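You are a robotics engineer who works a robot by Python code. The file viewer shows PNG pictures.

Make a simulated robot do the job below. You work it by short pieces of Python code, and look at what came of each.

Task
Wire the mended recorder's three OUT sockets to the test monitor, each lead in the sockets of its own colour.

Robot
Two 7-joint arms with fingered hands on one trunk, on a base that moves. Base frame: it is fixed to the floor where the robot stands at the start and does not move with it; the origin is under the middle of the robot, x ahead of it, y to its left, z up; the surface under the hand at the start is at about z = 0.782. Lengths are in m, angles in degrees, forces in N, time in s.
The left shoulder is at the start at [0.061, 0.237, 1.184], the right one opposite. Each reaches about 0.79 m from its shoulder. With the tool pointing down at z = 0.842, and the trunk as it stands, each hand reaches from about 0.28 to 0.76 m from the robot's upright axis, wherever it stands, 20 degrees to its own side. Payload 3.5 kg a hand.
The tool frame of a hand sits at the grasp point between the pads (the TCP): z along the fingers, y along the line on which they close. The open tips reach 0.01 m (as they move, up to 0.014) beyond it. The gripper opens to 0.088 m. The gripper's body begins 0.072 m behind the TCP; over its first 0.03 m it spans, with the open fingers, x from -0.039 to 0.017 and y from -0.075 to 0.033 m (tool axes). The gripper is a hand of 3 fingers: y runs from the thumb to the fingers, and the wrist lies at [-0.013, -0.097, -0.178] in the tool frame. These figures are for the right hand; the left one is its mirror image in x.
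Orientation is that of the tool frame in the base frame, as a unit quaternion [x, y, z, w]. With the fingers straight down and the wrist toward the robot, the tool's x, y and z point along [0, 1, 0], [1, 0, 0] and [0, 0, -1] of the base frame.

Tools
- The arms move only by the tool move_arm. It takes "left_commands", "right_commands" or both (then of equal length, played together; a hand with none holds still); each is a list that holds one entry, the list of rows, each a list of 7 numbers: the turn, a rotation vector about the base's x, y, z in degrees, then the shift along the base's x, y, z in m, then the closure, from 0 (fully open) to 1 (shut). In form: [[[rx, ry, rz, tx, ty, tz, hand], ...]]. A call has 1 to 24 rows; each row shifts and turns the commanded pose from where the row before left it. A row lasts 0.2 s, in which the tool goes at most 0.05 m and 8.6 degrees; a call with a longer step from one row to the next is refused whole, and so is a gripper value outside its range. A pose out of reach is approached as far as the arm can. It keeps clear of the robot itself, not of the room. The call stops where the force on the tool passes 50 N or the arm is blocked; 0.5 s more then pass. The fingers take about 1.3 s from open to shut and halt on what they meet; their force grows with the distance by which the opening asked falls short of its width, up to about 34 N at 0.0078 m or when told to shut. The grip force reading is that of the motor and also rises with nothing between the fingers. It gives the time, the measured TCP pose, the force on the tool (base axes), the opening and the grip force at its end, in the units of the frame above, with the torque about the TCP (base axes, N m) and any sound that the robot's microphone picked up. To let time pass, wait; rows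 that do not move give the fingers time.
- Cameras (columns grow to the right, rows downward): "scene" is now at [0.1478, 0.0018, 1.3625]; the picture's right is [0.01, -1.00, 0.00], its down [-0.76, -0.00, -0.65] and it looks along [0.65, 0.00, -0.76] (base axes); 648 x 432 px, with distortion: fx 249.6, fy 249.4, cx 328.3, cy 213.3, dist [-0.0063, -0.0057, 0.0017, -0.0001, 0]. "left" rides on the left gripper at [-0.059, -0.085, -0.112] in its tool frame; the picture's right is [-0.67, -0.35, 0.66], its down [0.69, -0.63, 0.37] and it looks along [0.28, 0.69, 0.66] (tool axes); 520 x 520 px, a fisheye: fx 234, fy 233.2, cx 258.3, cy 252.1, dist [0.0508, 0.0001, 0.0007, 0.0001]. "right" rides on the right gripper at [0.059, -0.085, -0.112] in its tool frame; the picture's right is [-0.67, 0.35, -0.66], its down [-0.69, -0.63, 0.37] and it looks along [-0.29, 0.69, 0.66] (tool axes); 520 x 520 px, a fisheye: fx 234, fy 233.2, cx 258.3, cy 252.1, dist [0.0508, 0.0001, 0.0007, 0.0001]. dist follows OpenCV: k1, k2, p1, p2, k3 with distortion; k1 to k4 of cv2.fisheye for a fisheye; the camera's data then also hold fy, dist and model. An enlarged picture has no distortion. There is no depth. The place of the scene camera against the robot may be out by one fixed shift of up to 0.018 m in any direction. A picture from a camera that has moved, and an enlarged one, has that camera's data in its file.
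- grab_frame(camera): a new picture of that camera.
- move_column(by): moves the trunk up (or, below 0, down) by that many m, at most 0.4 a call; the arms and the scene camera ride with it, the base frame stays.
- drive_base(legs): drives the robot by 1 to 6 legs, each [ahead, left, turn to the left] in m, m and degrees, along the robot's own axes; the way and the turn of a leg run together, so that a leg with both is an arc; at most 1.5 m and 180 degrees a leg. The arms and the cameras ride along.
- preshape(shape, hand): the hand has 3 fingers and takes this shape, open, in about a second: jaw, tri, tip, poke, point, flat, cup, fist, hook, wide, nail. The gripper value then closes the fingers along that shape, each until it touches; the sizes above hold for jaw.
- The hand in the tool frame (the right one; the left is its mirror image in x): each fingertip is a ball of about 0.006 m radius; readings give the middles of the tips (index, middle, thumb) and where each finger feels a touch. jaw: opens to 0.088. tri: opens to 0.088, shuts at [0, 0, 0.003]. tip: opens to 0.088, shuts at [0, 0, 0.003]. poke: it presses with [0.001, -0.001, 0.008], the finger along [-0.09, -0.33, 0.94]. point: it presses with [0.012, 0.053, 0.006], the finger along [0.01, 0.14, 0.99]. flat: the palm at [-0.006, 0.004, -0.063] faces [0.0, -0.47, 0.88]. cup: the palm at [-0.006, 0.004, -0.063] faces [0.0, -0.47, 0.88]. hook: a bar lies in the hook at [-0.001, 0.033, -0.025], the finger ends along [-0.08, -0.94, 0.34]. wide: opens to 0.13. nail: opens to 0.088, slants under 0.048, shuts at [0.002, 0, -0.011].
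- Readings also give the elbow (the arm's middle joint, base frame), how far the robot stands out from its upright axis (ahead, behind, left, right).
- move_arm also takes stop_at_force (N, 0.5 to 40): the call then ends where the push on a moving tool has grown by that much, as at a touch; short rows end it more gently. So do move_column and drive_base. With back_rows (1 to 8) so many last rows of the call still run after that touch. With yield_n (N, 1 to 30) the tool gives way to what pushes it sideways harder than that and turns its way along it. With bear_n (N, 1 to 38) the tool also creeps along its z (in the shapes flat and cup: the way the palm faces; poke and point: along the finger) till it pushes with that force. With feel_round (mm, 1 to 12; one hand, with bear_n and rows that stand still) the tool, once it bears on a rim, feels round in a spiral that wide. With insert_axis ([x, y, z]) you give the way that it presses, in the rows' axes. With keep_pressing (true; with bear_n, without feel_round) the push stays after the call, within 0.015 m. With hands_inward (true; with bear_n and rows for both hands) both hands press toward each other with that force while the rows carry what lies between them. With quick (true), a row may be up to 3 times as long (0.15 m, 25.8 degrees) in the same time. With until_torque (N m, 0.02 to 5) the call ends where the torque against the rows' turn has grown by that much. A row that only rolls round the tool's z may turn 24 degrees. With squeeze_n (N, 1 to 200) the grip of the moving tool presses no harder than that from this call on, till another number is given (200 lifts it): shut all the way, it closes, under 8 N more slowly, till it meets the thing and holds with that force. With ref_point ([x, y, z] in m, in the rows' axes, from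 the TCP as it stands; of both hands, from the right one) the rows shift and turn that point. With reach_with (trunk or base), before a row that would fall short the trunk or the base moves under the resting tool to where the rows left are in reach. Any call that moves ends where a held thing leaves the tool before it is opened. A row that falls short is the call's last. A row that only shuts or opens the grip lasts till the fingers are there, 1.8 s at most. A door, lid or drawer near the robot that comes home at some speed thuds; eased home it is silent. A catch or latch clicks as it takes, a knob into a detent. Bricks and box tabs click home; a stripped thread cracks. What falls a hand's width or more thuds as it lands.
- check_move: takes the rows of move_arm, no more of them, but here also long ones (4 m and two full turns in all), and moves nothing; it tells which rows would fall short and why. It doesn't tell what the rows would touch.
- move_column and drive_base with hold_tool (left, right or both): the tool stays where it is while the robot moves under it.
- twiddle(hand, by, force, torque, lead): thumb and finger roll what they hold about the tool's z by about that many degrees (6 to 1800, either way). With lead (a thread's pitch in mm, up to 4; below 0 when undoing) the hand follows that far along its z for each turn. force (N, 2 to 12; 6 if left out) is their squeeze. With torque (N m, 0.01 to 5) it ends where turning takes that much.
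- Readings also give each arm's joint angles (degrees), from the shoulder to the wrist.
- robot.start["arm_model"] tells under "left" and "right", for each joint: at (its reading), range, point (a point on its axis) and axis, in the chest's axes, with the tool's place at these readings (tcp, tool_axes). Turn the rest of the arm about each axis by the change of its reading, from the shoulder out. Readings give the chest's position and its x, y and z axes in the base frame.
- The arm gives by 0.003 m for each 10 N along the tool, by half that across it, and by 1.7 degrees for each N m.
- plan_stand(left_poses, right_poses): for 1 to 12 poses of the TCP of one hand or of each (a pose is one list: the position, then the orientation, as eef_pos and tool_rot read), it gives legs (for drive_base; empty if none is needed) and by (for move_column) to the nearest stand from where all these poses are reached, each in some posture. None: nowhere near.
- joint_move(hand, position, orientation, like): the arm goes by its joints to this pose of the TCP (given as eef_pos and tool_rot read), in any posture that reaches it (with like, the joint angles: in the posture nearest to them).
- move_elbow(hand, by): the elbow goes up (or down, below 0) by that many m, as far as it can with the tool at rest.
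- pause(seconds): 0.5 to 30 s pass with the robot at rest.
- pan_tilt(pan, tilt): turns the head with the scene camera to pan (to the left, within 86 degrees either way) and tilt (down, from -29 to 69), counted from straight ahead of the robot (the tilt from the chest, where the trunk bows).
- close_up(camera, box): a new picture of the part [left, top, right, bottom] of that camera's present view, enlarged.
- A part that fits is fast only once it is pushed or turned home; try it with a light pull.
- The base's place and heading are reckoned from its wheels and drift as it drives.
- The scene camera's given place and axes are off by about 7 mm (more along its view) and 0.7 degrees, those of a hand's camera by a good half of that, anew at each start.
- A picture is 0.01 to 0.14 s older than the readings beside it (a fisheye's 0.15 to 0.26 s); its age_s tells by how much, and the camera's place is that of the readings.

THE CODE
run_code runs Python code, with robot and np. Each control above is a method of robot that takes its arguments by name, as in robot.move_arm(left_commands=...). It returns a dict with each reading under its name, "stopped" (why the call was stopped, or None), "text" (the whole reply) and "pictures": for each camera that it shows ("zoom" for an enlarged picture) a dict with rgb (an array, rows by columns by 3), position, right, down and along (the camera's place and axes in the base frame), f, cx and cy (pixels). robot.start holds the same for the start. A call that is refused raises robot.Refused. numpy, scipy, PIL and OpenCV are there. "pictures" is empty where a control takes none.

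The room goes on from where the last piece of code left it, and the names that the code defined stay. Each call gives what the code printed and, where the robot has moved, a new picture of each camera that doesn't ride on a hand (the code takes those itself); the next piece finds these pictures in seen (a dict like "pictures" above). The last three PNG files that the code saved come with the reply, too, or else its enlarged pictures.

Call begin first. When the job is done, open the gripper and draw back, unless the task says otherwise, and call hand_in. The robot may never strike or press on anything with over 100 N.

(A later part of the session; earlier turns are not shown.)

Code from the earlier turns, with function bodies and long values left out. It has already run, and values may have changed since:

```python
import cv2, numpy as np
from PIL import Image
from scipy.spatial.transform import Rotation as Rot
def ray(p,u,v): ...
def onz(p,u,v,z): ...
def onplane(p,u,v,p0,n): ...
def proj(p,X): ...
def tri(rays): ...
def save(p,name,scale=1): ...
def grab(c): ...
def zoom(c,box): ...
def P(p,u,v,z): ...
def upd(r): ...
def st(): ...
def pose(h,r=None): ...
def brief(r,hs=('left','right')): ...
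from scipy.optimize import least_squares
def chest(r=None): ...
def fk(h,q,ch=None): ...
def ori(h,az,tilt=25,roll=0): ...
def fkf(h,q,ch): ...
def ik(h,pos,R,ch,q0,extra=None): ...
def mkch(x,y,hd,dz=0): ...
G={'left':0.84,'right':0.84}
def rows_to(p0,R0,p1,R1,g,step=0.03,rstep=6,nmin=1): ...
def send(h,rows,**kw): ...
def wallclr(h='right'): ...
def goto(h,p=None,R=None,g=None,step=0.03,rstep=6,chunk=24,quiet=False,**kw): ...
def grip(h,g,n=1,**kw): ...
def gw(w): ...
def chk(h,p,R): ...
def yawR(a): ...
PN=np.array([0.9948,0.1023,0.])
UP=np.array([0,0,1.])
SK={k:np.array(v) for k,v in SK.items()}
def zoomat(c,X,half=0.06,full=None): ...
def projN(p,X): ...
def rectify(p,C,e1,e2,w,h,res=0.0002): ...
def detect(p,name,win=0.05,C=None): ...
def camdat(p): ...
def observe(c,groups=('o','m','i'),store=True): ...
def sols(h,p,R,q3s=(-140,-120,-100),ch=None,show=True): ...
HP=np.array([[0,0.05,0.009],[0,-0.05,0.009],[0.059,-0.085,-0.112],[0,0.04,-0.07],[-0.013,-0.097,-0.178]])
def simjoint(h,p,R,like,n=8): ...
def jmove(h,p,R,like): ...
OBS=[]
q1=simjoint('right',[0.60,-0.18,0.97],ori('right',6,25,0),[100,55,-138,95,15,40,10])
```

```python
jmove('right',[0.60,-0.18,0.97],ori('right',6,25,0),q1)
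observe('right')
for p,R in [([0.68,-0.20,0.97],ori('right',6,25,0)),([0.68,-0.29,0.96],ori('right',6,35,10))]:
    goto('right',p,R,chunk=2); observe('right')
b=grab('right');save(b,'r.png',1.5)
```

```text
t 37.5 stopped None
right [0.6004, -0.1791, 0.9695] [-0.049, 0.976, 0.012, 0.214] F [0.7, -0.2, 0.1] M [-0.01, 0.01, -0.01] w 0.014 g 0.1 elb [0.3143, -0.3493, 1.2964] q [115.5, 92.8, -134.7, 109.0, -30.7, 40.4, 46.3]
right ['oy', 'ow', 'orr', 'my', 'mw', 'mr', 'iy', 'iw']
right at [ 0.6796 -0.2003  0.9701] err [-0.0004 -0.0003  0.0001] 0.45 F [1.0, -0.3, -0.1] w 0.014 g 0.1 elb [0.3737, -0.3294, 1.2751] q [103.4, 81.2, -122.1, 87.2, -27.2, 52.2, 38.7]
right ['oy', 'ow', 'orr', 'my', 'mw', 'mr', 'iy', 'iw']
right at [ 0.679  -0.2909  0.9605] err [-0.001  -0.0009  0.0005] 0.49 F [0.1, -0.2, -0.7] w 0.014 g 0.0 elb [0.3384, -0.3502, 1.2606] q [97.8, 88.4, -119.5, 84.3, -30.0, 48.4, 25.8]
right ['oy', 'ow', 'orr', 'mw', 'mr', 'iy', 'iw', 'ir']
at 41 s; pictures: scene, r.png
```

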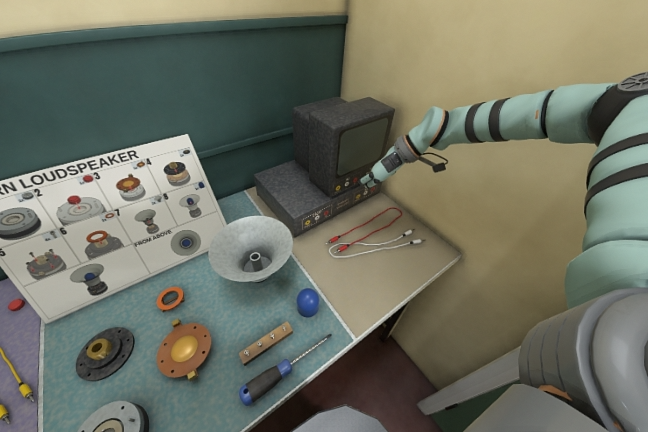

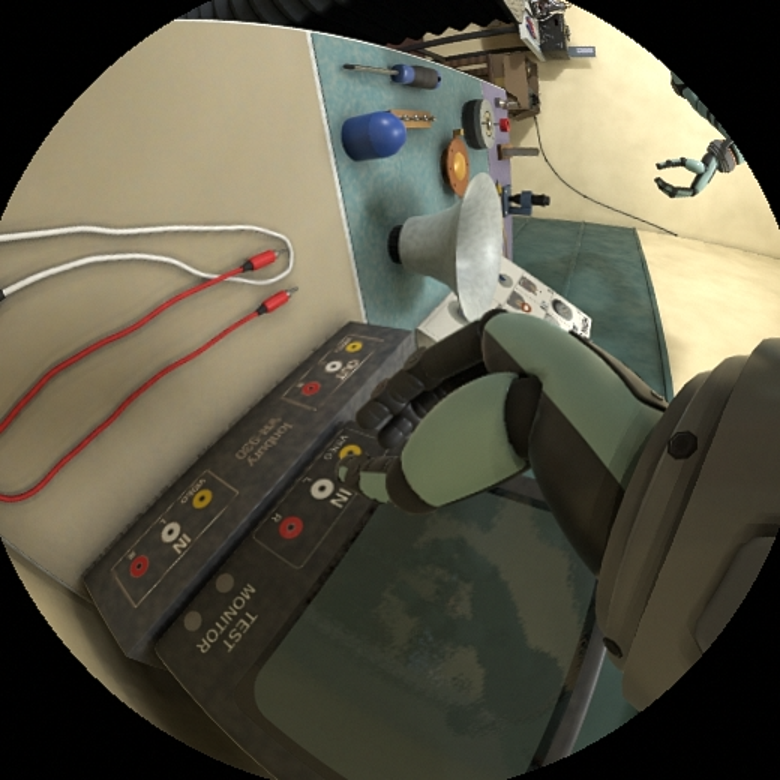

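```python
observe('scene')
for p,R in [([0.69,-0.20,0.92],ori('right',6,25,0)),([0.69,-0.13,0.88],ori('right',6,25,0)),([0.68,-0.14,0.85],ori('right',6,35,-5)),([0.66,-0.19,0.85],ori('right',20,15,0)),([0.66,-0.2,0.92],ori('right',-10,35,0))]:
    goto('right',p,R,chunk=2); observe('right')
def camR(p): 
    M=np.array([p['right'],p['down'],p['along']]).T
    return Rot.from_matrix(M).as_matrix()
CAL={'right':np.zeros(6),'left':np.zeros(6),'scene':np.zeros(6)}
def corr(p,c=None,cal=None):
    c=c or p['cam'];cal=CAL[c] if cal is None else cal
    M=camR(p);M2=M@Rot.from_rotvec(cal[3:]).as_matrix()
    q=dict(p);q['position']=np.array(p['position'])+M@cal[:3];q['right'],q['down'],q['along']=M2.T
    return q
def bundle(obs,cams,names=None,show=True):
    names=names or sorted({o[1] for o in obs})
    def f(x):
        cal={c:x[6*i:6*i+6] for i,c in enumerate(cams)};S={nm:x[6*len(cams)+3*i:][:3] for i,nm in enumerate(names)}
        e=[]
        for c,nm,p,d in obs:
            q=corr(p,c,cal.get(c,CAL[c]));o,dd=ray(q,*d);v=S[nm]-o;e.append((v-dd*(v@dd))/0.0005)
        for c in cams: e.append(cal[c][:3]/(0.004 if c!='scene' else 0.012));e.append(cal[c][3:]/0.01)
        return np.concatenate(e)
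    x0=np.concatenate([CAL[c] for c in cams]+[SK[nm] for nm in names])
    s=least_squares(f,x0,x_scale=0.001,loss='soft_l1')
    res=f(s.x)[:3*len(obs)].reshape(-1,3)*0.5
    print('rms mm',np.sqrt((res**2).sum(1).mean()),'max',np.linalg.norm(res,axis=1).max())
    cov=np.sqrt(np.diag(np.linalg.inv(s.jac.T@s.jac)))
    for i,c in enumerate(cams): CAL[c]=s.x[6*i:6*i+6];print(c,CAL[c][:3]*1000,np.degrees(CAL[c][3:]),'sd',cov[6*i:6*i+3]*1000)
    for i,nm in enumerate(names): SK[nm]=s.x[6*len(cams)+3*i:][:3];print(nm,SK[nm],'sd',(cov[6*len(cams)+3*i:][:3]*1000).round(1))
    return res
res=bundle([o for o in OBS if o[0]=='right'],['right'])
b=grab('right');save(b,'r.png',1.5)
```

```text
scene ['oy', 'ow', 'orr', 'my', 'mw', 'mr', 'iy', 'iw', 'ir']
right at [ 0.6907 -0.2005  0.9212] err [ 0.0007 -0.0005  0.0012] 0.23 F [0.4, 0.3, -0.3] w 0.014 g 0.1 elb [0.3951, -0.3259, 1.2454] q [93.7, 76.6, -117.2, 82.1, -24.0, 50.0, 34.6]
right ['oy', 'ow', 'orr', 'my', 'mw', 'mr', 'iy', 'iw']
right at [ 0.6899 -0.1289  0.88  ] err [-0.0001  0.0011  0.    ] 0.12 F [-0.1, -0.2, 0.3] w 0.014 g 0.1 elb [0.4187, -0.3057, 1.2284] q [90.6, 69.1, -116.5, 87.2, -18.7, 34.8, 39.7]
right ['oy', 'ow', 'orr']
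right at [ 0.6792 -0.1412  0.8488] err [-0.0008 -0.0012 -0.0012] 0.3 F [0.4, -0.1, -0.2] w 0.014 g 0.1 elb [0.3896, -0.3353, 1.1756] q [71.3, 73.2, -99.4, 88.4, -10.8, 31.3, 20.3]
right ['oy', 'ow', 'orr']
right at [ 0.661  -0.1906  0.8503] err [ 0.001  -0.0006  0.0003] 0.54 F [0.6, 0.5, -0.3] w 0.014 g 0.0 elb [0.4289, -0.2998, 1.2014] q [85.3, 65.4, -116.9, 69.5, -31.9, 66.0, 24.3]
right ['ow', 'orr']
right at [ 0.6593 -0.2006  0.9207] err [-0.0007 -0.0006  0.0007] 0.66 F [0.4, -0.6, 0.1] w 0.014 g 0.0 elb [0.336, -0.3598, 1.2498] q [88.2, 88.7, -112.9, 105.3, -18.2, 14.2, 46.8]
right ['oy', 'ow', 'orr', 'my', 'mw', 'mr', 'iy', 'iw', 'ir']
rms mm 1.7134896975084237 max 3.974881679999737
right [ 6.0799  2.631  -0.7021] [ 0.6562 -0.1564 -0.2328] sd [0.9231 0.6844 0.7095]
ir [ 0.7649 -0.4033  0.8297] sd [1.4 0.8 1.6]
iw [ 0.762  -0.3696  0.8295] sd [1.2 0.6 1.5]
iy [ 0.7573 -0.336   0.8308] sd [1.1 0.5 1.3]
mr [ 0.7606 -0.3151  0.9041] sd [1.1 0.5 1.1]
mw [ 0.7569 -0.2816  0.9042] sd [1.  0.5 1.1]
my [ 0.752  -0.2482  0.9051] sd [1.9 0.6 1.3]
orr [ 0.7439 -0.2062  0.8311] sd [0.9 0.6 1.3]
ow [ 0.7409 -0.1723  0.8309] sd [1.  0.7 1.3]
oy [ 0.7365 -0.1393  0.832 ] sd [1.  0.9 1.4]
at 49 s; pictures: scene, r.png
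```

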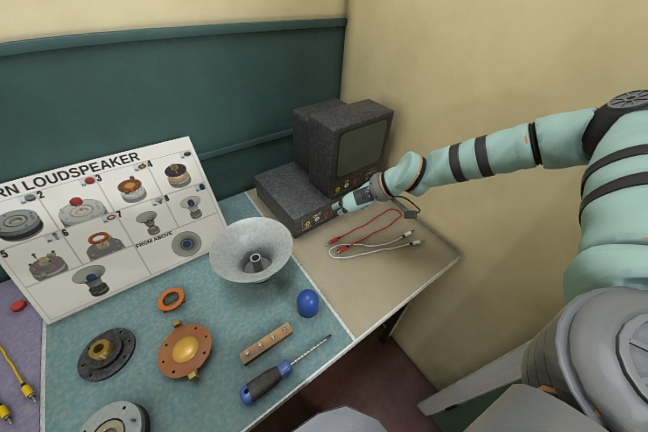

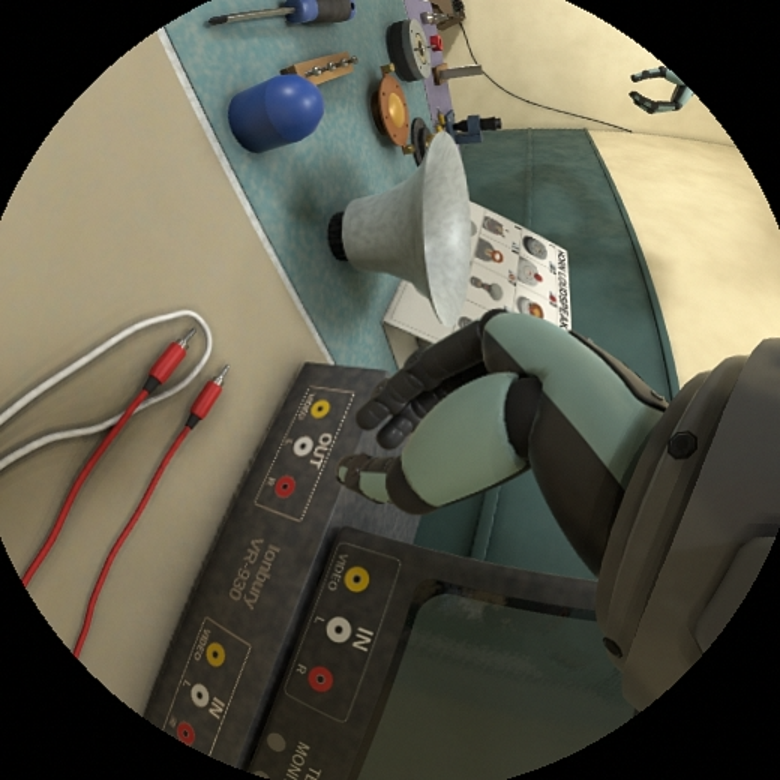

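```python
obs=[o for o in OBS if o[0]=='right']
keys=[]
for o in obs:
    k_=tuple(o[2]['position'])
    if k_ not in keys: keys.append(k_)
for k_ in keys:
    idx=[i for i,o in enumerate(obs) if tuple(o[2]['position'])==k_]
    p=obs[idx[0]][2];tp,tR=p['tool']
    print(np.array(k_),'cam in tool',(tR.inv().apply(p['position']-tp)*1000).round(1),(tR.inv()*Rot.from_matrix(camR(p))).as_rotvec(degrees=True).round(2),'res mean',res[idx].mean(0).round(1),'sd',res[idx].std(0).round(1),len(idx))
for i in range(3):
    r=upd(robot.pause(seconds=0.5));p=grab('right');print(r['right_eef_pos'],r['right_tool_rot'],p['position'],p['along'],r['robot x, y, heading'])
    o=observe('right',('o',),False);print([onplane(corr(x[2]),*x[3],SK['ow'],PN) for x in o])
```

```text
[ 0.5362 -0.2543  1.0101] cam in tool [  57.3  -85.2 -111.6] [-41.6   46.85 130.72] res mean [0.1 0.9 0.2] sd [0.5 0.2 0. ] 4
[ 0.4977 -0.2008  1.0737] cam in tool [  58.6  -84.  -112.3] [-41.55  46.95 130.74] res mean [-0.2 -3.1  0.4] sd [0.4 0.2 1. ] 4
[ 0.5091 -0.2758  1.0473] cam in tool [  58.7  -86.8 -112.9] [-41.66  46.83 130.77] res mean [-0.2  0.3 -0.2] sd [0.1 0.1 0.1] 8
[ 0.5898 -0.2962  1.0462] cam in tool [  58.6  -85.4 -111. ] [-41.69  46.84 130.8 ] res mean [-0.1 -0.  -0.3] sd [0.2 0.5 0.1] 8
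[ 0.5762 -0.3753  1.0319] cam in tool [  57.3  -85.5 -110.4] [-41.65  47.06 130.8 ] res mean [ 0.  -0.1 -0. ] sd [0.2 0.1 0.1] 8
[ 0.6001 -0.2949  0.9973] cam in tool [  58.6  -84.1 -111.4] [-41.62  46.96 130.82] res mean [ 1.3 -2.5  1. ] sd [0.4 0.7 0.8] 8
[ 0.5997 -0.224   0.9561] cam in tool [  57.9  -85.  -111.3] [-41.71  46.81 130.79] res mean [-0.1 -0.4 -0.2] sd [0.  0.3 0.1] 3
[ 0.5781 -0.2426  0.8999] cam in tool [  57.4  -85.  -112.2] [-41.54  46.89 130.98] res mean [-0.2  1.6  1. ] sd [0.2 0.2 0.2] 3
[ 0.6088 -0.2997  0.943 ] cam in tool [  59.   -85.  -111.9] [-41.54  46.88 130.69] res mean [-0.1  2.3  1.9] sd [0.  0.  0.3] 2
[ 0.5346 -0.2634  0.9779] cam in tool [  59.3  -83.4 -110.9] [-41.57  46.72 130.87] res mean [-0.1  0.2 -0.2] sd [0.2 0.2 0.2] 9
[0.659, -0.2006, 0.9207] [0.079, 0.95, -0.03, 0.301] [ 0.5344 -0.2636  0.9779] [ 0.7215  0.5775 -0.3819] [0.1659, 0.1574, -2.2]
right ['oy', 'ow', 'orr']
[array([ 0.7373, -0.1374,  0.8294]), array([ 0.7407, -0.1712,  0.8294]), array([ 0.7442, -0.205 ,  0.8294])]
[0.6593, -0.2005, 0.9205] [0.079, 0.95, -0.03, 0.302] [ 0.5347 -0.2636  0.9778] [ 0.7212  0.5777 -0.3822] [0.1659, 0.1574, -2.2]
right ['oy', 'ow', 'orr']
[array([ 0.7373, -0.1375,  0.8295]), array([ 0.7408, -0.1713,  0.8295]), array([ 0.7442, -0.205 ,  0.8294])]
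[0.6593, -0.2006, 0.9205] [0.079, 0.95, -0.03, 0.302] [ 0.5348 -0.2637  0.9778] [ 0.7212  0.5777 -0.3822] [0.1659, 0.1574, -2.2]
right ['oy', 'ow', 'orr']
[array([ 0.7373, -0.1377,  0.8294]), array([ 0.7408, -0.1715,  0.8294]), array([ 0.7442, -0.2052,  0.8294])]
at 51 s; pictures: scene, 141_zoom.png, 145_zoom.png, 149_zoom.png
```

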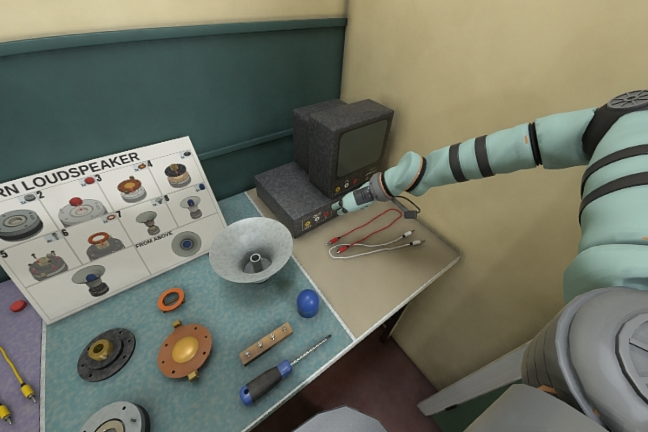

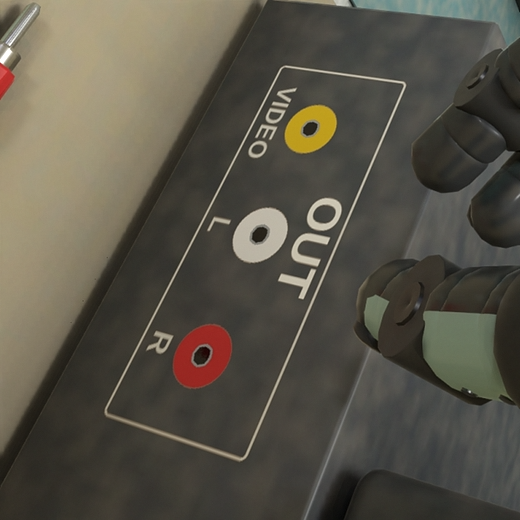

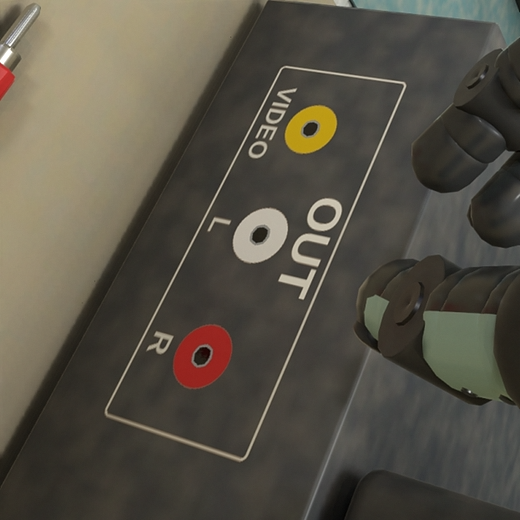

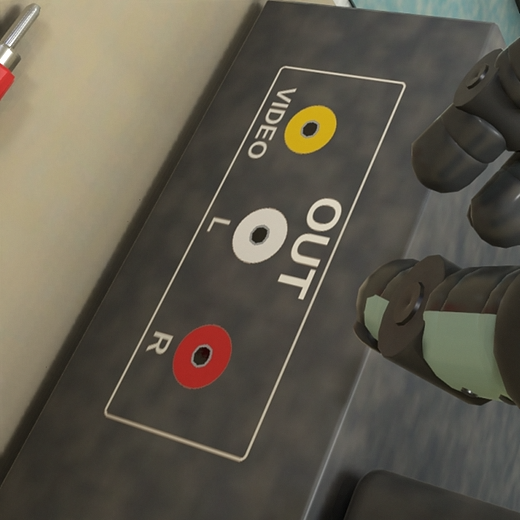

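```python
def settle(t=0.6): return upd(robot.pause(seconds=t))
OBS=[]
observe('right')
for p,R in [([0.68,-0.29,0.96],ori('right',6,35,10)),([0.69,-0.30,0.90],ori('right',6,25,20)),([0.69,-0.22,0.92],ori('right',6,25,0)),([0.69,-0.13,0.88],ori('right',6,25,0)),([0.68,-0.14,0.85],ori('right',6,35,-5)),([0.66,-0.16,0.86],ori('right',25,15,0)),([0.62,-0.14,0.98],ori('right',25,15,0)),([0.66,-0.18,0.90],ori('right',6,25,25)),([0.66,-0.2,0.90],ori('right',6,25,0))]:
    goto('right',p,R,chunk=3); settle(); observe('right')
def resid():
    obs=[o for o in OBS if o[0]=='right'];res=bundle(obs,['right'])
    keys=[]
    for o in obs:
        k_=tuple(o[2]['position'])
        if k_ not in keys: keys.append(k_)
    for k_ in keys:
        idx=[i for i,o in enumerate(obs) if tuple(o[2]['position'])==k_]
        p=obs[idx[0]][2];tp,tR=p['tool']
        print(np.array(k_),'cam in tool',(tR.inv().apply(p['position']-tp)*1000).round(1),'res mean',res[idx].mean(0).round(1),'sd',res[idx].std(0).round(1),len(idx))
resid()
b=grab('right');save(b,'r.png',1.0)
```

```text
right ['oy', 'ow', 'orr', 'my', 'mw', 'mr', 'iy', 'iw', 'ir']
right at [ 0.6785 -0.2886  0.9588] err [-0.0015  0.0014 -0.0012] 0.58 F [1.2, -0.2, -0.6] w 0.014 g 0.1 elb [0.3378, -0.3489, 1.2596] q [98.0, 88.6, -119.2, 84.5, -30.5, 48.8, 26.3]
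right ['oy', 'ow', 'orr', 'mw', 'mr', 'iy', 'iw', 'ir']
right at [ 0.692  -0.3005  0.8991] err [ 0.002  -0.0005 -0.0009] 0.38 F [-0.6, -0.6, -0.7] w 0.014 g 0.1 elb [0.3923, -0.3259, 1.2526] q [97.8, 77.1, -126.2, 77.6, -38.1, 44.5, 38.0]
right ['mr', 'iy', 'iw', 'ir']
right at [ 0.6897 -0.2196  0.9218] err [-0.0003  0.0004  0.0018] 0.21 F [0.3, -0.2, -1.0] w 0.014 g 0.1 elb [0.3875, -0.3297, 1.2371] q [92.1, 77.9, -115.3, 79.7, -26.1, 53.3, 32.6]
right ['oy', 'ow', 'orr', 'my', 'mw', 'mr', 'iy', 'iw']
right at [ 0.6933 -0.1288  0.8792] err [ 0.0033  0.0012 -0.0008] 0.44 F [-0.2, -0.4, 0.3] w 0.014 g 0.1 elb [0.4225, -0.3078, 1.2221] q [90.2, 69.9, -114.4, 87.4, -22.7, 36.0, 42.9]
right ['oy', 'ow', 'orr']
right at [ 0.6803 -0.1407  0.852 ] err [ 0.0003 -0.0007  0.002 ] 0.31 F [0.1, 0.0, -1.1] w 0.014 g 0.0 elb [0.3846, -0.3379, 1.1701] q [70.7, 74.6, -97.1, 89.8, -13.7, 31.0, 23.3]
right ['oy', 'ow', 'orr']
right at [ 0.6599 -0.1591  0.8601] err [-0.0001  0.0009  0.0001] 0.13 F [-0.2, -0.7, -0.1] w 0.014 g 0.0 elb [0.4394, -0.2911, 1.2072] q [87.5, 64.0, -115.9, 72.7, -35.2, 66.2, 25.7]
right ['oy', 'ow', 'orr']
right at [ 0.6196 -0.14    0.9802] err [-0.0004  0.      0.0002] 0.23 F [0.6, 0.7, 0.4] w 0.014 g 0.1 elb [0.3817, -0.3207, 1.2854] q [105.6, 78.9, -118.5, 94.6, -42.8, 67.2, 40.9]
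right ['oy', 'ow', 'orr']
right at [ 0.659  -0.1796  0.8991] err [-0.001   0.0004 -0.0009] 0.54 F [-0.2, 0.4, -0.4] w 0.014 g 0.0 elb [0.4084, -0.2995, 1.2858] q [109.3, 72.7, -132.4, 103.6, -72.4, 26.1, 92.1]
right ['orr', 'my', 'mw', 'mr', 'iy', 'iw', 'ir']
right at [ 0.6617 -0.2004  0.9002] err [ 0.0017 -0.0004  0.0002] 0.37 F [-0.5, 0.4, -0.3] w 0.014 g 0.2 elb [0.3628, -0.3473, 1.2183] q [80.2, 82.3, -100.9, 89.4, -36.4, 46.1, 42.3]
right ['ow', 'orr', 'my', 'mw', 'mr']
rms mm 0.5708950902437514 max 1.3341284070258925
right [0.1804 1.1883 1.7645] [-0.2028  0.149  -0.4322] sd [0.919  0.998  0.5076]
ir [ 0.7685 -0.4078  0.8225] sd [1.1 0.7 1. ]
iw [ 0.7655 -0.3735  0.8223] sd [1.  0.7 1. ]
iy [ 0.7622 -0.3391  0.8223] sd [1.  0.6 0.9]
mr [ 0.7651 -0.3176  0.8971] sd [1.1 0.6 0.8]
mw [ 0.7623 -0.2833  0.8969] sd [1.2 0.6 0.7]
my [ 0.7584 -0.2489  0.8973] sd [1.5 0.6 0.8]
orr [ 0.7489 -0.2067  0.8232] sd [1.  0.6 0.9]
ow [ 0.7456 -0.1728  0.8233] sd [1.  0.7 1. ]
oy [ 0.7425 -0.1387  0.8233] sd [1.  0.8 1.1]
[ 0.5348 -0.2637  0.9778] cam in tool [  58.8  -83.7 -110.9] res mean [0.1 0.2 0. ] sd [0.1 0.2 0.1] 9
[ 0.5748 -0.3758  1.0305] cam in tool [  59.   -88.  -110.7] res mean [-0.   0.2  0.1] sd [0.1 0.2 0.1] 8
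[ 0.5973 -0.3651  0.9999] cam in tool [  59.   -85.5 -112. ] res mean [ 0.2 -0.   0.2] sd [0.1 0.1 0.1] 4
[ 0.6002 -0.3148  0.9981] cam in tool [  57.5  -85.3 -110.9] res mean [-0.3 -0.3 -0.3] sd [0.1 0.1 0.2] 8
[ 0.602  -0.2252  0.9557] cam in tool [  57.6  -85.1 -111.5] res mean [ 0.6 -0.2  0.5] sd [0.1 0.1 0. ] 3
[ 0.5779 -0.2428  0.9019] cam in tool [  58.   -86.2 -112. ] res mean [-0.4  0.4 -0.5] sd [0.  0.2 0.1] 3
[ 0.6195 -0.2733  0.9521] cam in tool [  57.9  -86.3 -110.9] res mean [-0.4  1.1  0.4] sd [0.1 0.1 0.1] 3
[ 0.5783 -0.2539  1.0728] cam in tool [  58.5  -85.9 -111.7] res mean [0.1 0.  0.1] sd [0. 0. 0.] 3
[ 0.5648 -0.2332  1.0049] cam in tool [  58.2  -83.2 -112. ] res mean [-0.1 -0.1 -0.1] sd [0.1 0.3 0.1] 7
[ 0.5693 -0.2945  0.9761] cam in tool [  59.4  -84.5 -112.1] res mean [ 0.3 -0.6  0.1] sd [0.3 0.3 0.1] 5
at 72 s; pictures: scene, r.png
```

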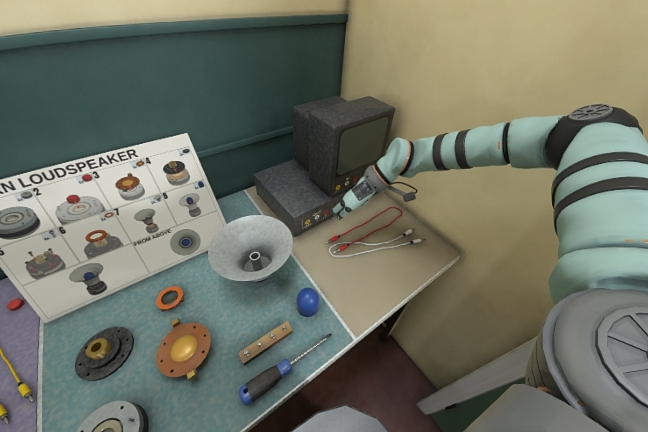

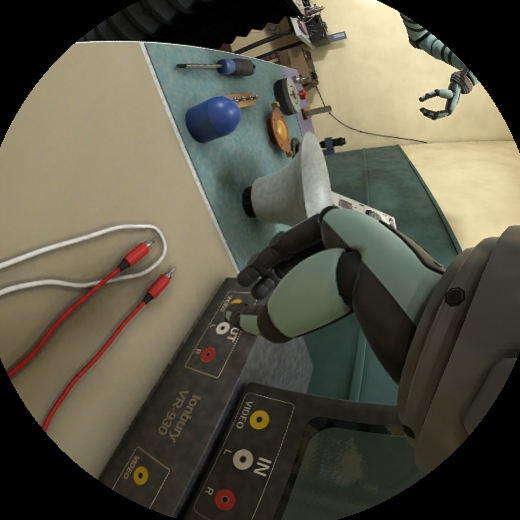

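```python
az0=5.55;PN=np.array([np.cos(np.radians(az0)),np.sin(np.radians(az0)),0]);PT=np.cross(PN,UP)
CT=np.array([0.0585,-0.0852,-0.1115]);CR=Rot.from_rotvec([-41.62,46.88,130.79],degrees=True)
def toolcam(p):
    R=Rot.from_matrix(camR(p))*CR.inv(); return np.array(p['position'])-R.apply(CT),R
def tpose():
    return toolcam(grab('right'))
from PIL import ImageDraw
def topview(p,C,w,h,z,res=0.0002,name=None,gridstep=0.01,marks=()):
    q=corr(p) if 'cam' in p else p
    im,X=rectify(q,[C[0],C[1],z],np.array([0,-1,0.]),np.array([-1,0,0.]),w,h,res)
    I=Image.fromarray(im);d=ImageDraw.Draw(I,'RGBA')
    def px(x,y): return ((C[1]-y)/res+(im.shape[1]-1)/2,(C[0]-x)/res+(im.shape[0]-1)/2)
    for x in np.arange(np.ceil((C[0]-h/2)/gridstep),np.floor((C[0]+h/2)/gridstep)+1)*gridstep:
        v=px(x,0)[1];d.line([(0,v),(im.shape[1],v)],fill=(0,255,255,60));d.text((2,v-10),f'{x:.2f}',fill=(0,255,255,255))
    for y in np.arange(np.ceil((C[1]-w/2)/gridstep),np.floor((C[1]+w/2)/gridstep)+1)*gridstep:
        u=px(0,y)[0];d.line([(u,0),(u,im.shape[0])],fill=(0,255,255,60));d.text((u+2,2),f'{y:.2f}',fill=(0,255,255,255))
    for m in marks:
        u,v=px(m[0],m[1]);d.ellipse([u-3,v-3,u+3,v+3],outline=(0,255,0,255))
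    if name: I.save(name)
    return im,X
V1=zoomat('right',[0.645,-0.19,0.789],0.07);topview(V1,[0.645,-0.19],0.14,0.12,0.789,name='t1.png')
goto('right',[0.70,-0.12,0.90],ori('right',6,15,0),chunk=3);settle()
V2=zoomat('right',[0.645,-0.19,0.789],0.07);topview(V2,[0.645,-0.19],0.14,0.12,0.789,name='t2.png');save(V2,'t3.png',1.5)
```

```text
right at [ 0.6994 -0.1213  0.8975] err [-0.0006 -0.0013 -0.0025] 0.45 F [0.5, 0.6, -0.7] w 0.014 g 0.1 elb [0.431, -0.2948, 1.2136] q [88.6, 66.5, -105.8, 80.2, -41.4, 51.5, 59.0]
at 74 s; pictures: scene, t1.png, t2.png, t3.png
```

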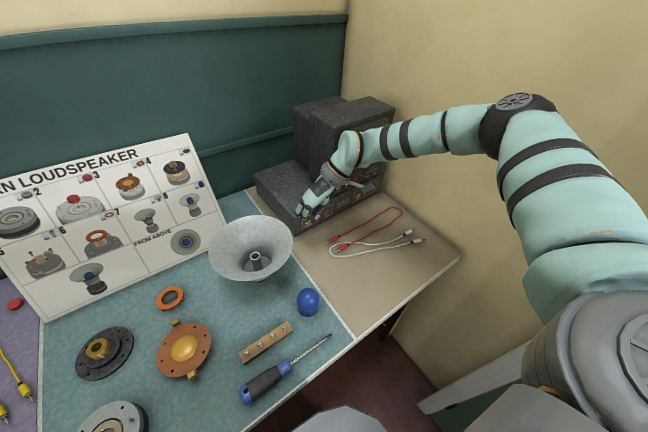

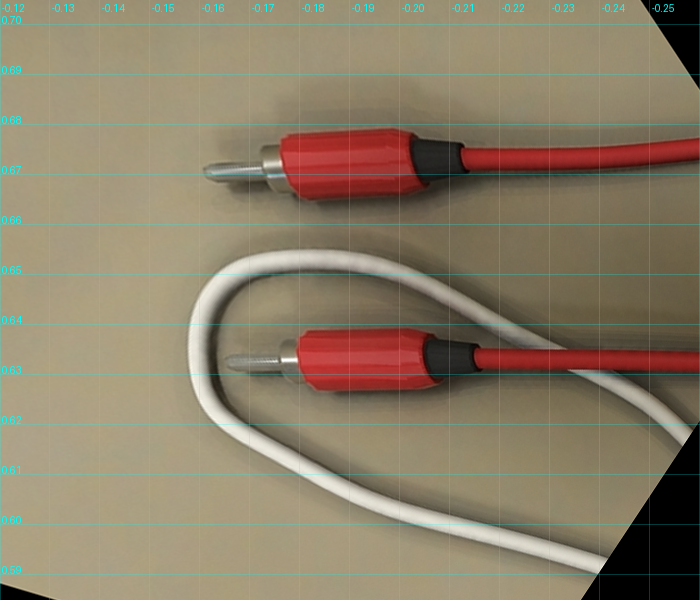

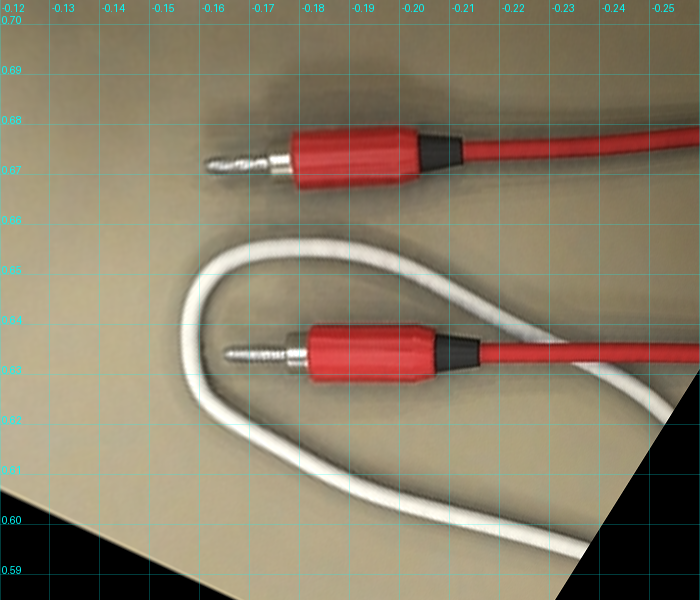

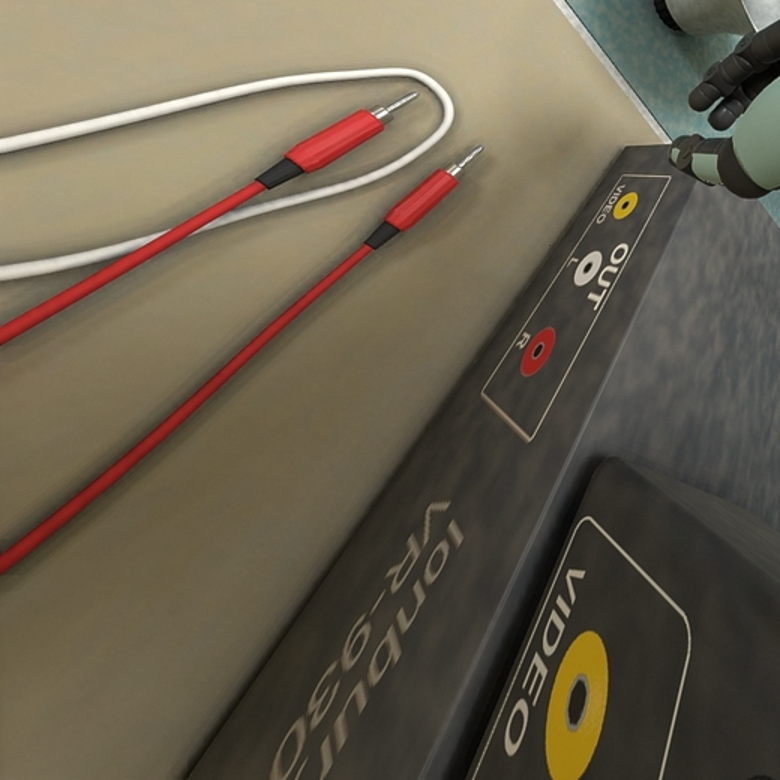

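```python
for nm,p,R in [('nat',[.6725,-.191,.789],yawR(2.5)),('nat-30',[.68,-.2,.80],yawR(-30)),('nat-65',[.685,-.215,.789],yawR(-62)),('b az28',[.685,-.215,.789],ori('right',28,25))]:
    print(nm);sols('right',p,R,q3s=(-125,-105))
goto('right',[0.63,-0.19,0.93],ori('right',6,15,0),chunk=3)
q1=simjoint('right',[0.64,-0.19,0.92],yawR(2.5),[95,80,-115,110,35,-30,90])
chk('right',[0.64,-0.19,0.92],yawR(2.5))
```

```text
nat
     [  87   65 -125   96   23  -27  115] elb [ 0.431 -0.3    1.197]
     [  80   68 -115   96 -162   29  -93] elb [ 0.417 -0.313  1.181]
     [  73   70 -105   96   37  -32   93] elb [ 0.403 -0.324  1.165]
     [  73   70 -105   96 -159   32 -103] elb [ 0.403 -0.324  1.165]
nat-30
     [  90   60 -125   97   50  -53  136] elb [ 0.452 -0.277  1.203]
     [  90   60 -125   97 -158   53  -72] elb [ 0.452 -0.277  1.203]
     [  77   65 -105   97   52  -61  126] elb [ 0.425 -0.305  1.166]
     [  77   65 -105   97 -161   61  -87] elb [ 0.425 -0.305  1.166]
nat-65
     [  90   51 -125   87   77  -68  155] elb [ 0.479 -0.241  1.188]
     [  90   51 -125   87 -140   68  -63] elb [ 0.479 -0.241  1.188]
     [  78   56 -105   87   73  -81  151] elb [ 0.455 -0.272  1.151]
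     [  78   56 -105   87 -153   81  -75] elb [ 0.455 -0.272  1.151]
b az28
     [  77   52 -125   44  -17   79   -8] elb [ 0.457 -0.264  1.131]
     [  70   55 -105   45  -36   80   -1] elb [ 0.442 -0.278  1.116]
     [  58   55  -71   46  162  -85 -122] elb [ 0.418 -0.289  1.081]
right at [ 0.63   -0.1888  0.9298] err [ 0.      0.0012 -0.0002] 0.14 F [-0.3, 0.0, 0.6] w 0.014 g 0.0 elb [0.3564, -0.3471, 1.2468] q [90.1, 84.7, -107.1, 94.2, -44.6, 54.6, 55.0]
target [ 102.   85. -122.  116.   55.  -37.   86.] 0.0 0.0
 tcp [ 0.628 -0.189  0.932] cam [ 0.551 -0.282  1.025] wr [ 0.605 -0.289  1.107] elb [ 0.358 -0.347  1.244]
 tcp [ 0.65  -0.162  0.945] cam [ 0.552 -0.25   1.023] wr [ 0.598 -0.276  1.105] elb [ 0.358 -0.346  1.247]
 tcp [ 0.669 -0.147  0.957] cam [ 0.553 -0.219  1.024] wr [ 0.591 -0.263  1.104] elb [ 0.358 -0.345  1.251]
 tcp [ 0.684 -0.143  0.963] cam [ 0.555 -0.193  1.028] wr [ 0.583 -0.251  1.102] elb [ 0.358 -0.344  1.255]
 tcp [ 0.691 -0.148  0.962] cam [ 0.558 -0.171  1.032] wr [ 0.574 -0.239  1.101] elb [ 0.358 -0.344  1.259]
 tcp [ 0.687 -0.16   0.952] cam [ 0.559 -0.155  1.034] wr [ 0.565 -0.228  1.099] elb [ 0.358 -0.343  1.262]
 tcp [ 0.671 -0.175  0.937] cam [ 0.558 -0.143  1.035] wr [ 0.554 -0.217  1.099] elb [ 0.357 -0.342  1.266]
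 tcp [ 0.64 -0.19  0.92] cam [ 0.553 -0.135  1.032] wr [ 0.544 -0.207  1.098] elb [ 0.357 -0.341  1.27 ]
every row is in reach
right fingertips at the last pose, as now bent (base frame): [[0.652, -0.185, 0.918], [0.653, -0.199, 0.92], [0.625, -0.191, 0.92]]
at 76 s; pictures: scene
```

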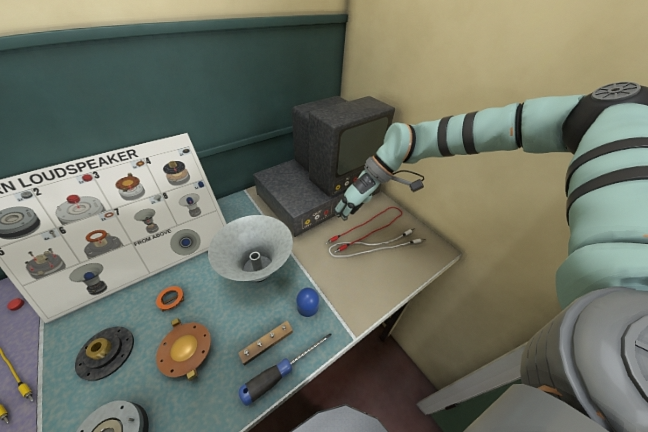

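```python
jmove('right',[0.64,-0.19,0.92],yawR(2.5),q1)
def pgo(p=None,R=None,g=None,step=0.02,rstep=5,its=2,tol=0.0005,**kw):
    for i in range(its):
        p0,R0=tpose(); p=p0 if p is None else np.array(p,float); R=R0 if R is None else R
        if i>0 and np.linalg.norm(p-p0)<tol and np.degrees((R*R0.inv()).magnitude())<0.3: break
        r=send('right',rows_to(p0,R0,p,R,G['right'] if g is None else g,step,rstep),**kw)
        if r['stopped']: print('STOPPED',r['stopped']);settle();break
        settle()
    p0,R0=tpose();r=st()
    print('at',p0,'err mm',((p0-p)*1000).round(1),round(np.degrees((R*R0.inv()).magnitude()),2),'F',r.get('right_mean force'),'w',r['right_width'],'g',r['right_grip_force'],'elb',r['right_elbow'],'q',r['right_joint angles'])
    return r
settle()
pgo([0.6725,-0.192,0.815],yawR(2.5),g=gw(0.026))
print(st()['right_fingertips'])
V=zoomat('right',[0.6725,-0.191,0.789],0.05);topview(V,[0.66,-0.19],0.12,0.10,0.7885,name='t1.png');save(V,'t2.png',1.5)
```

```text
t 77.6 stopped None
right [0.6389, -0.1901, 0.9195] [0.69, 0.724, 0.0, -0.002] F [-0.5, -0.5, 0.1] M [-0.01, -0.04, -0.01] w 0.014 g 0.1 elb [0.3494, -0.3412, 1.2674] q [100.5, 86.0, -119.8, 116.8, 55.7, -37.3, 84.9]
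at [ 0.6726 -0.1927  0.8158] err mm [ 0.1 -0.7  0.8] 0.17 F [-0.03, 0.15, -0.18] w 0.0251 g 0.0 elb [0.4011, -0.3253, 1.1926] q [80.8, 72.3, -111.4, 99.9, 38.4, -31.2, 95.0]
[[0.0043, 0.0191, 0.0042], [-0.0094, 0.0193, 0.0027], [-0.0003, -0.0192, 0.0011]]
at 82 s; pictures: scene, t1.png, t2.png
```

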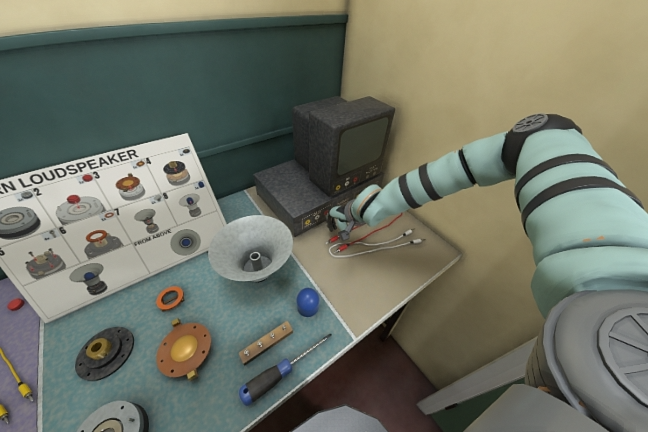

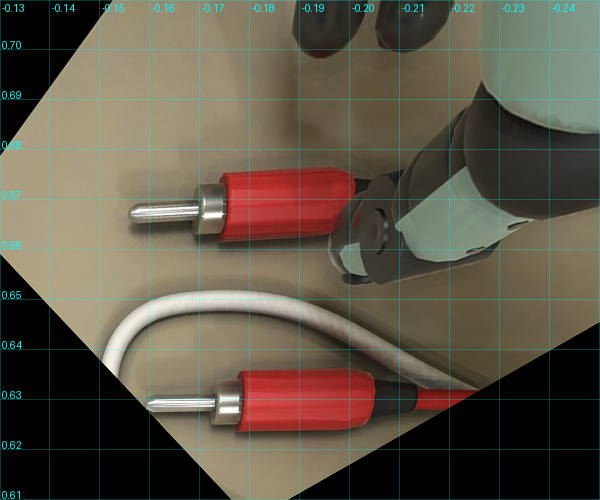

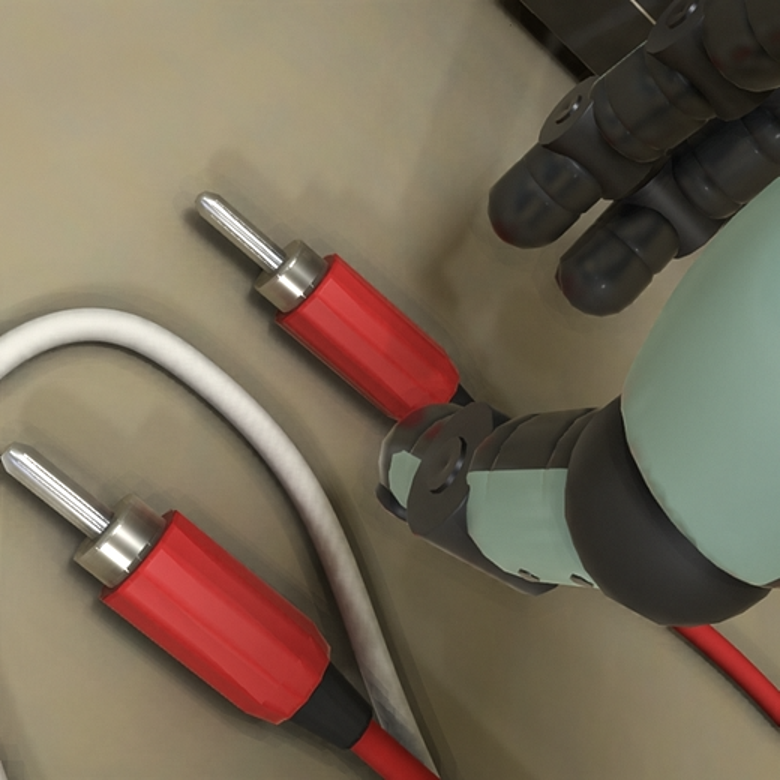

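```python
V3=V
observe('right')
for p,R in [([0.67,-0.24,0.86],yawR(2.5)),([0.66,-0.25,0.86],yawR(-25)),([0.66,-0.33,0.88],yawR(-10)),([0.62,-0.22,0.95],yawR(-20)),([0.67,-0.20,0.84],yawR(5))]:
    goto('right',p,R,chunk=3); settle(); observe('right')
resid()
for i,V in enumerate([V1,V2,V3]): topview(V,[0.655,-0.19],0.10,0.08,0.7885,res=0.000125,name=f't{i+1}.png')
```

```text
right ['oy', 'ow']
right at [ 0.6702 -0.24    0.8602] err [0.0002 0.     0.0002] 0.35 F [0.0, -0.6, 0.7] w 0.0251 g 0.1 elb [0.3779, -0.3357, 1.2387] q [90.6, 79.7, -119.8, 100.5, 48.6, -23.6, 81.6]
right ['oy', 'ow', 'orr', 'ir']
right at [ 0.6603 -0.2496  0.8602] err [0.0003 0.0004 0.0002] 0.3 F [-0.6, 0.6, 0.5] w 0.0251 g 0.0 elb [0.3821, -0.3338, 1.2272] q [88.2, 78.7, -114.5, 106.1, 52.7, -51.3, 115.2]
right ['oy', 'ow', 'orr', 'my', 'mw', 'mr']
right at [ 0.6583 -0.3275  0.8798] err [-0.0017  0.0025 -0.0002] 0.25 F [0.1, -0.6, -0.1] w 0.0251 g 0.0 elb [0.3444, -0.3554, 1.2486] q [91.6, 86.6, -122.4, 95.8, 58.8, -22.4, 75.7]
right ['oy', 'ow', 'orr', 'my', 'mw', 'mr', 'iy']
right at [ 0.6223 -0.2194  0.9506] err [0.0023 0.0006 0.0006] 0.26 F [-0.5, 0.2, 0.0] w 0.0251 g 0.0 elb [0.3262, -0.3519, 1.2773] q [101.2, 90.6, -115.8, 122.5, 63.3, -59.1, 107.2]
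right ['oy', 'ow', 'orr', 'my', 'mw']
right at [ 0.6692 -0.2019  0.8402] err [-0.0008 -0.0019  0.0002] 0.37 F [0.6, 0.4, 0.4] w 0.0251 g 0.1 elb [0.3922, -0.3304, 1.2211] q [85.7, 75.3, -115.7, 101.8, 41.2, -27.1, 89.4]
right ['oy', 'ow', 'iy']
rms mm 0.7097314070450115 max 1.5300153498496516
right [ 2.8099 -1.8797  3.2607] [-0.5715 -0.0344 -0.2005] sd [0.4767 0.4771 0.4172]
ir [ 0.7663 -0.4054  0.8235] sd [0.7 0.5 0.8]
iw [ 0.7635 -0.3712  0.8234] sd [0.9 0.4 1. ]
iy [ 0.76   -0.3368  0.824 ] sd [0.7 0.4 0.9]
mr [ 0.7628 -0.3152  0.8985] sd [0.7 0.3 0.7]
mw [ 0.7594 -0.2811  0.8987] sd [0.7 0.4 0.6]
my [ 0.7558 -0.247   0.899 ] sd [0.7 0.3 0.6]
orr [ 0.7473 -0.2048  0.8247] sd [0.6 0.3 0.7]
ow [ 0.7444 -0.1708  0.8248] sd [0.5 0.3 0.7]
oy [ 0.7416 -0.1368  0.8247] sd [0.5 0.4 0.7]
[ 0.5348 -0.2637  0.9778] cam in tool [  58.8  -83.7 -110.9] res mean [-0.   0.1 -0.1] sd [0.  0.1 0.1] 9
[ 0.5748 -0.3758  1.0305] cam in tool [  59.   -88.  -110.7] res mean [-0.3  0.6  0.1] sd [0.3 0.3 0.1] 8
[ 0.5973 -0.3651  0.9999] cam in tool [  59.   -85.5 -112. ] res mean [ 0.2 -0.   0.2] sd [0.1 0.1 0. ] 4
[ 0.6002 -0.3148  0.9981] cam in tool [  57.5  -85.3 -110.9] res mean [-0.5 -0.2 -0.6] sd [0.1 0.2 0.1] 8
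[ 0.602  -0.2252  0.9557] cam in tool [  57.6  -85.1 -111.5] res mean [ 0.6 -0.6  0.4] sd [0.2 0.1 0. ] 3
[ 0.5779 -0.2428  0.9019] cam in tool [  58.   -86.2 -112. ] res mean [-0.3  0.2 -0.5] sd [0.1 0.2 0.1] 3
[ 0.6195 -0.2733  0.9521] cam in tool [  57.9  -86.3 -110.9] res mean [-0.2  1.1  0.6] sd [0.  0.1 0.2] 3
[ 0.5783 -0.2539  1.0728] cam in tool [  58.5  -85.9 -111.7] res mean [0.3 0.8 0.4] sd [0.1 0.1 0.1] 3
[ 0.5648 -0.2332  1.0049] cam in tool [  58.2  -83.2 -112. ] res mean [ 0.2 -0.4  0.4] sd [0.1 0.3 0.2] 7
[ 0.5693 -0.2945  0.9761] cam in tool [  59.4  -84.5 -112.1] res mean [ 0.2 -0.5  0. ] sd [0.2 0.2 0.1] 5
[ 0.5848 -0.138   0.9272] cam in tool [  59.9  -84.1 -113.2] res mean [-0.2 -0.1 -0.3] sd [0.  0.1 0. ] 2
[ 0.5843 -0.1851  0.9718] cam in tool [  58.   -83.8 -111.3] res mean [-0.   0.2  0. ] sd [0.1 0.2 0.1] 4
[ 0.6074 -0.1594  0.9717] cam in tool [  59.4  -86.3 -111.4] res mean [ 0.5 -0.   0.4] sd [0.2 0.3 0.1] 6
[ 0.5841 -0.2552  0.9911] cam in tool [  58.   -85.7 -111.4] res mean [ 0.  -0.4 -0.1] sd [0.2 0.2 0.1] 7
[ 0.5617 -0.136   1.0629] cam in tool [  58.   -85.8 -111.8] res mean [-0.   0.3 -0.1] sd [0.1 0.  0.1] 5
[ 0.58   -0.1502  0.9533] cam in tool [  59.7  -84.2 -112.8] res mean [-0.7 -0.3 -1. ] sd [0.1 0.5 0.2] 3
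at 94 s; pictures: scene, t1.png, t2.png, t3.png
```

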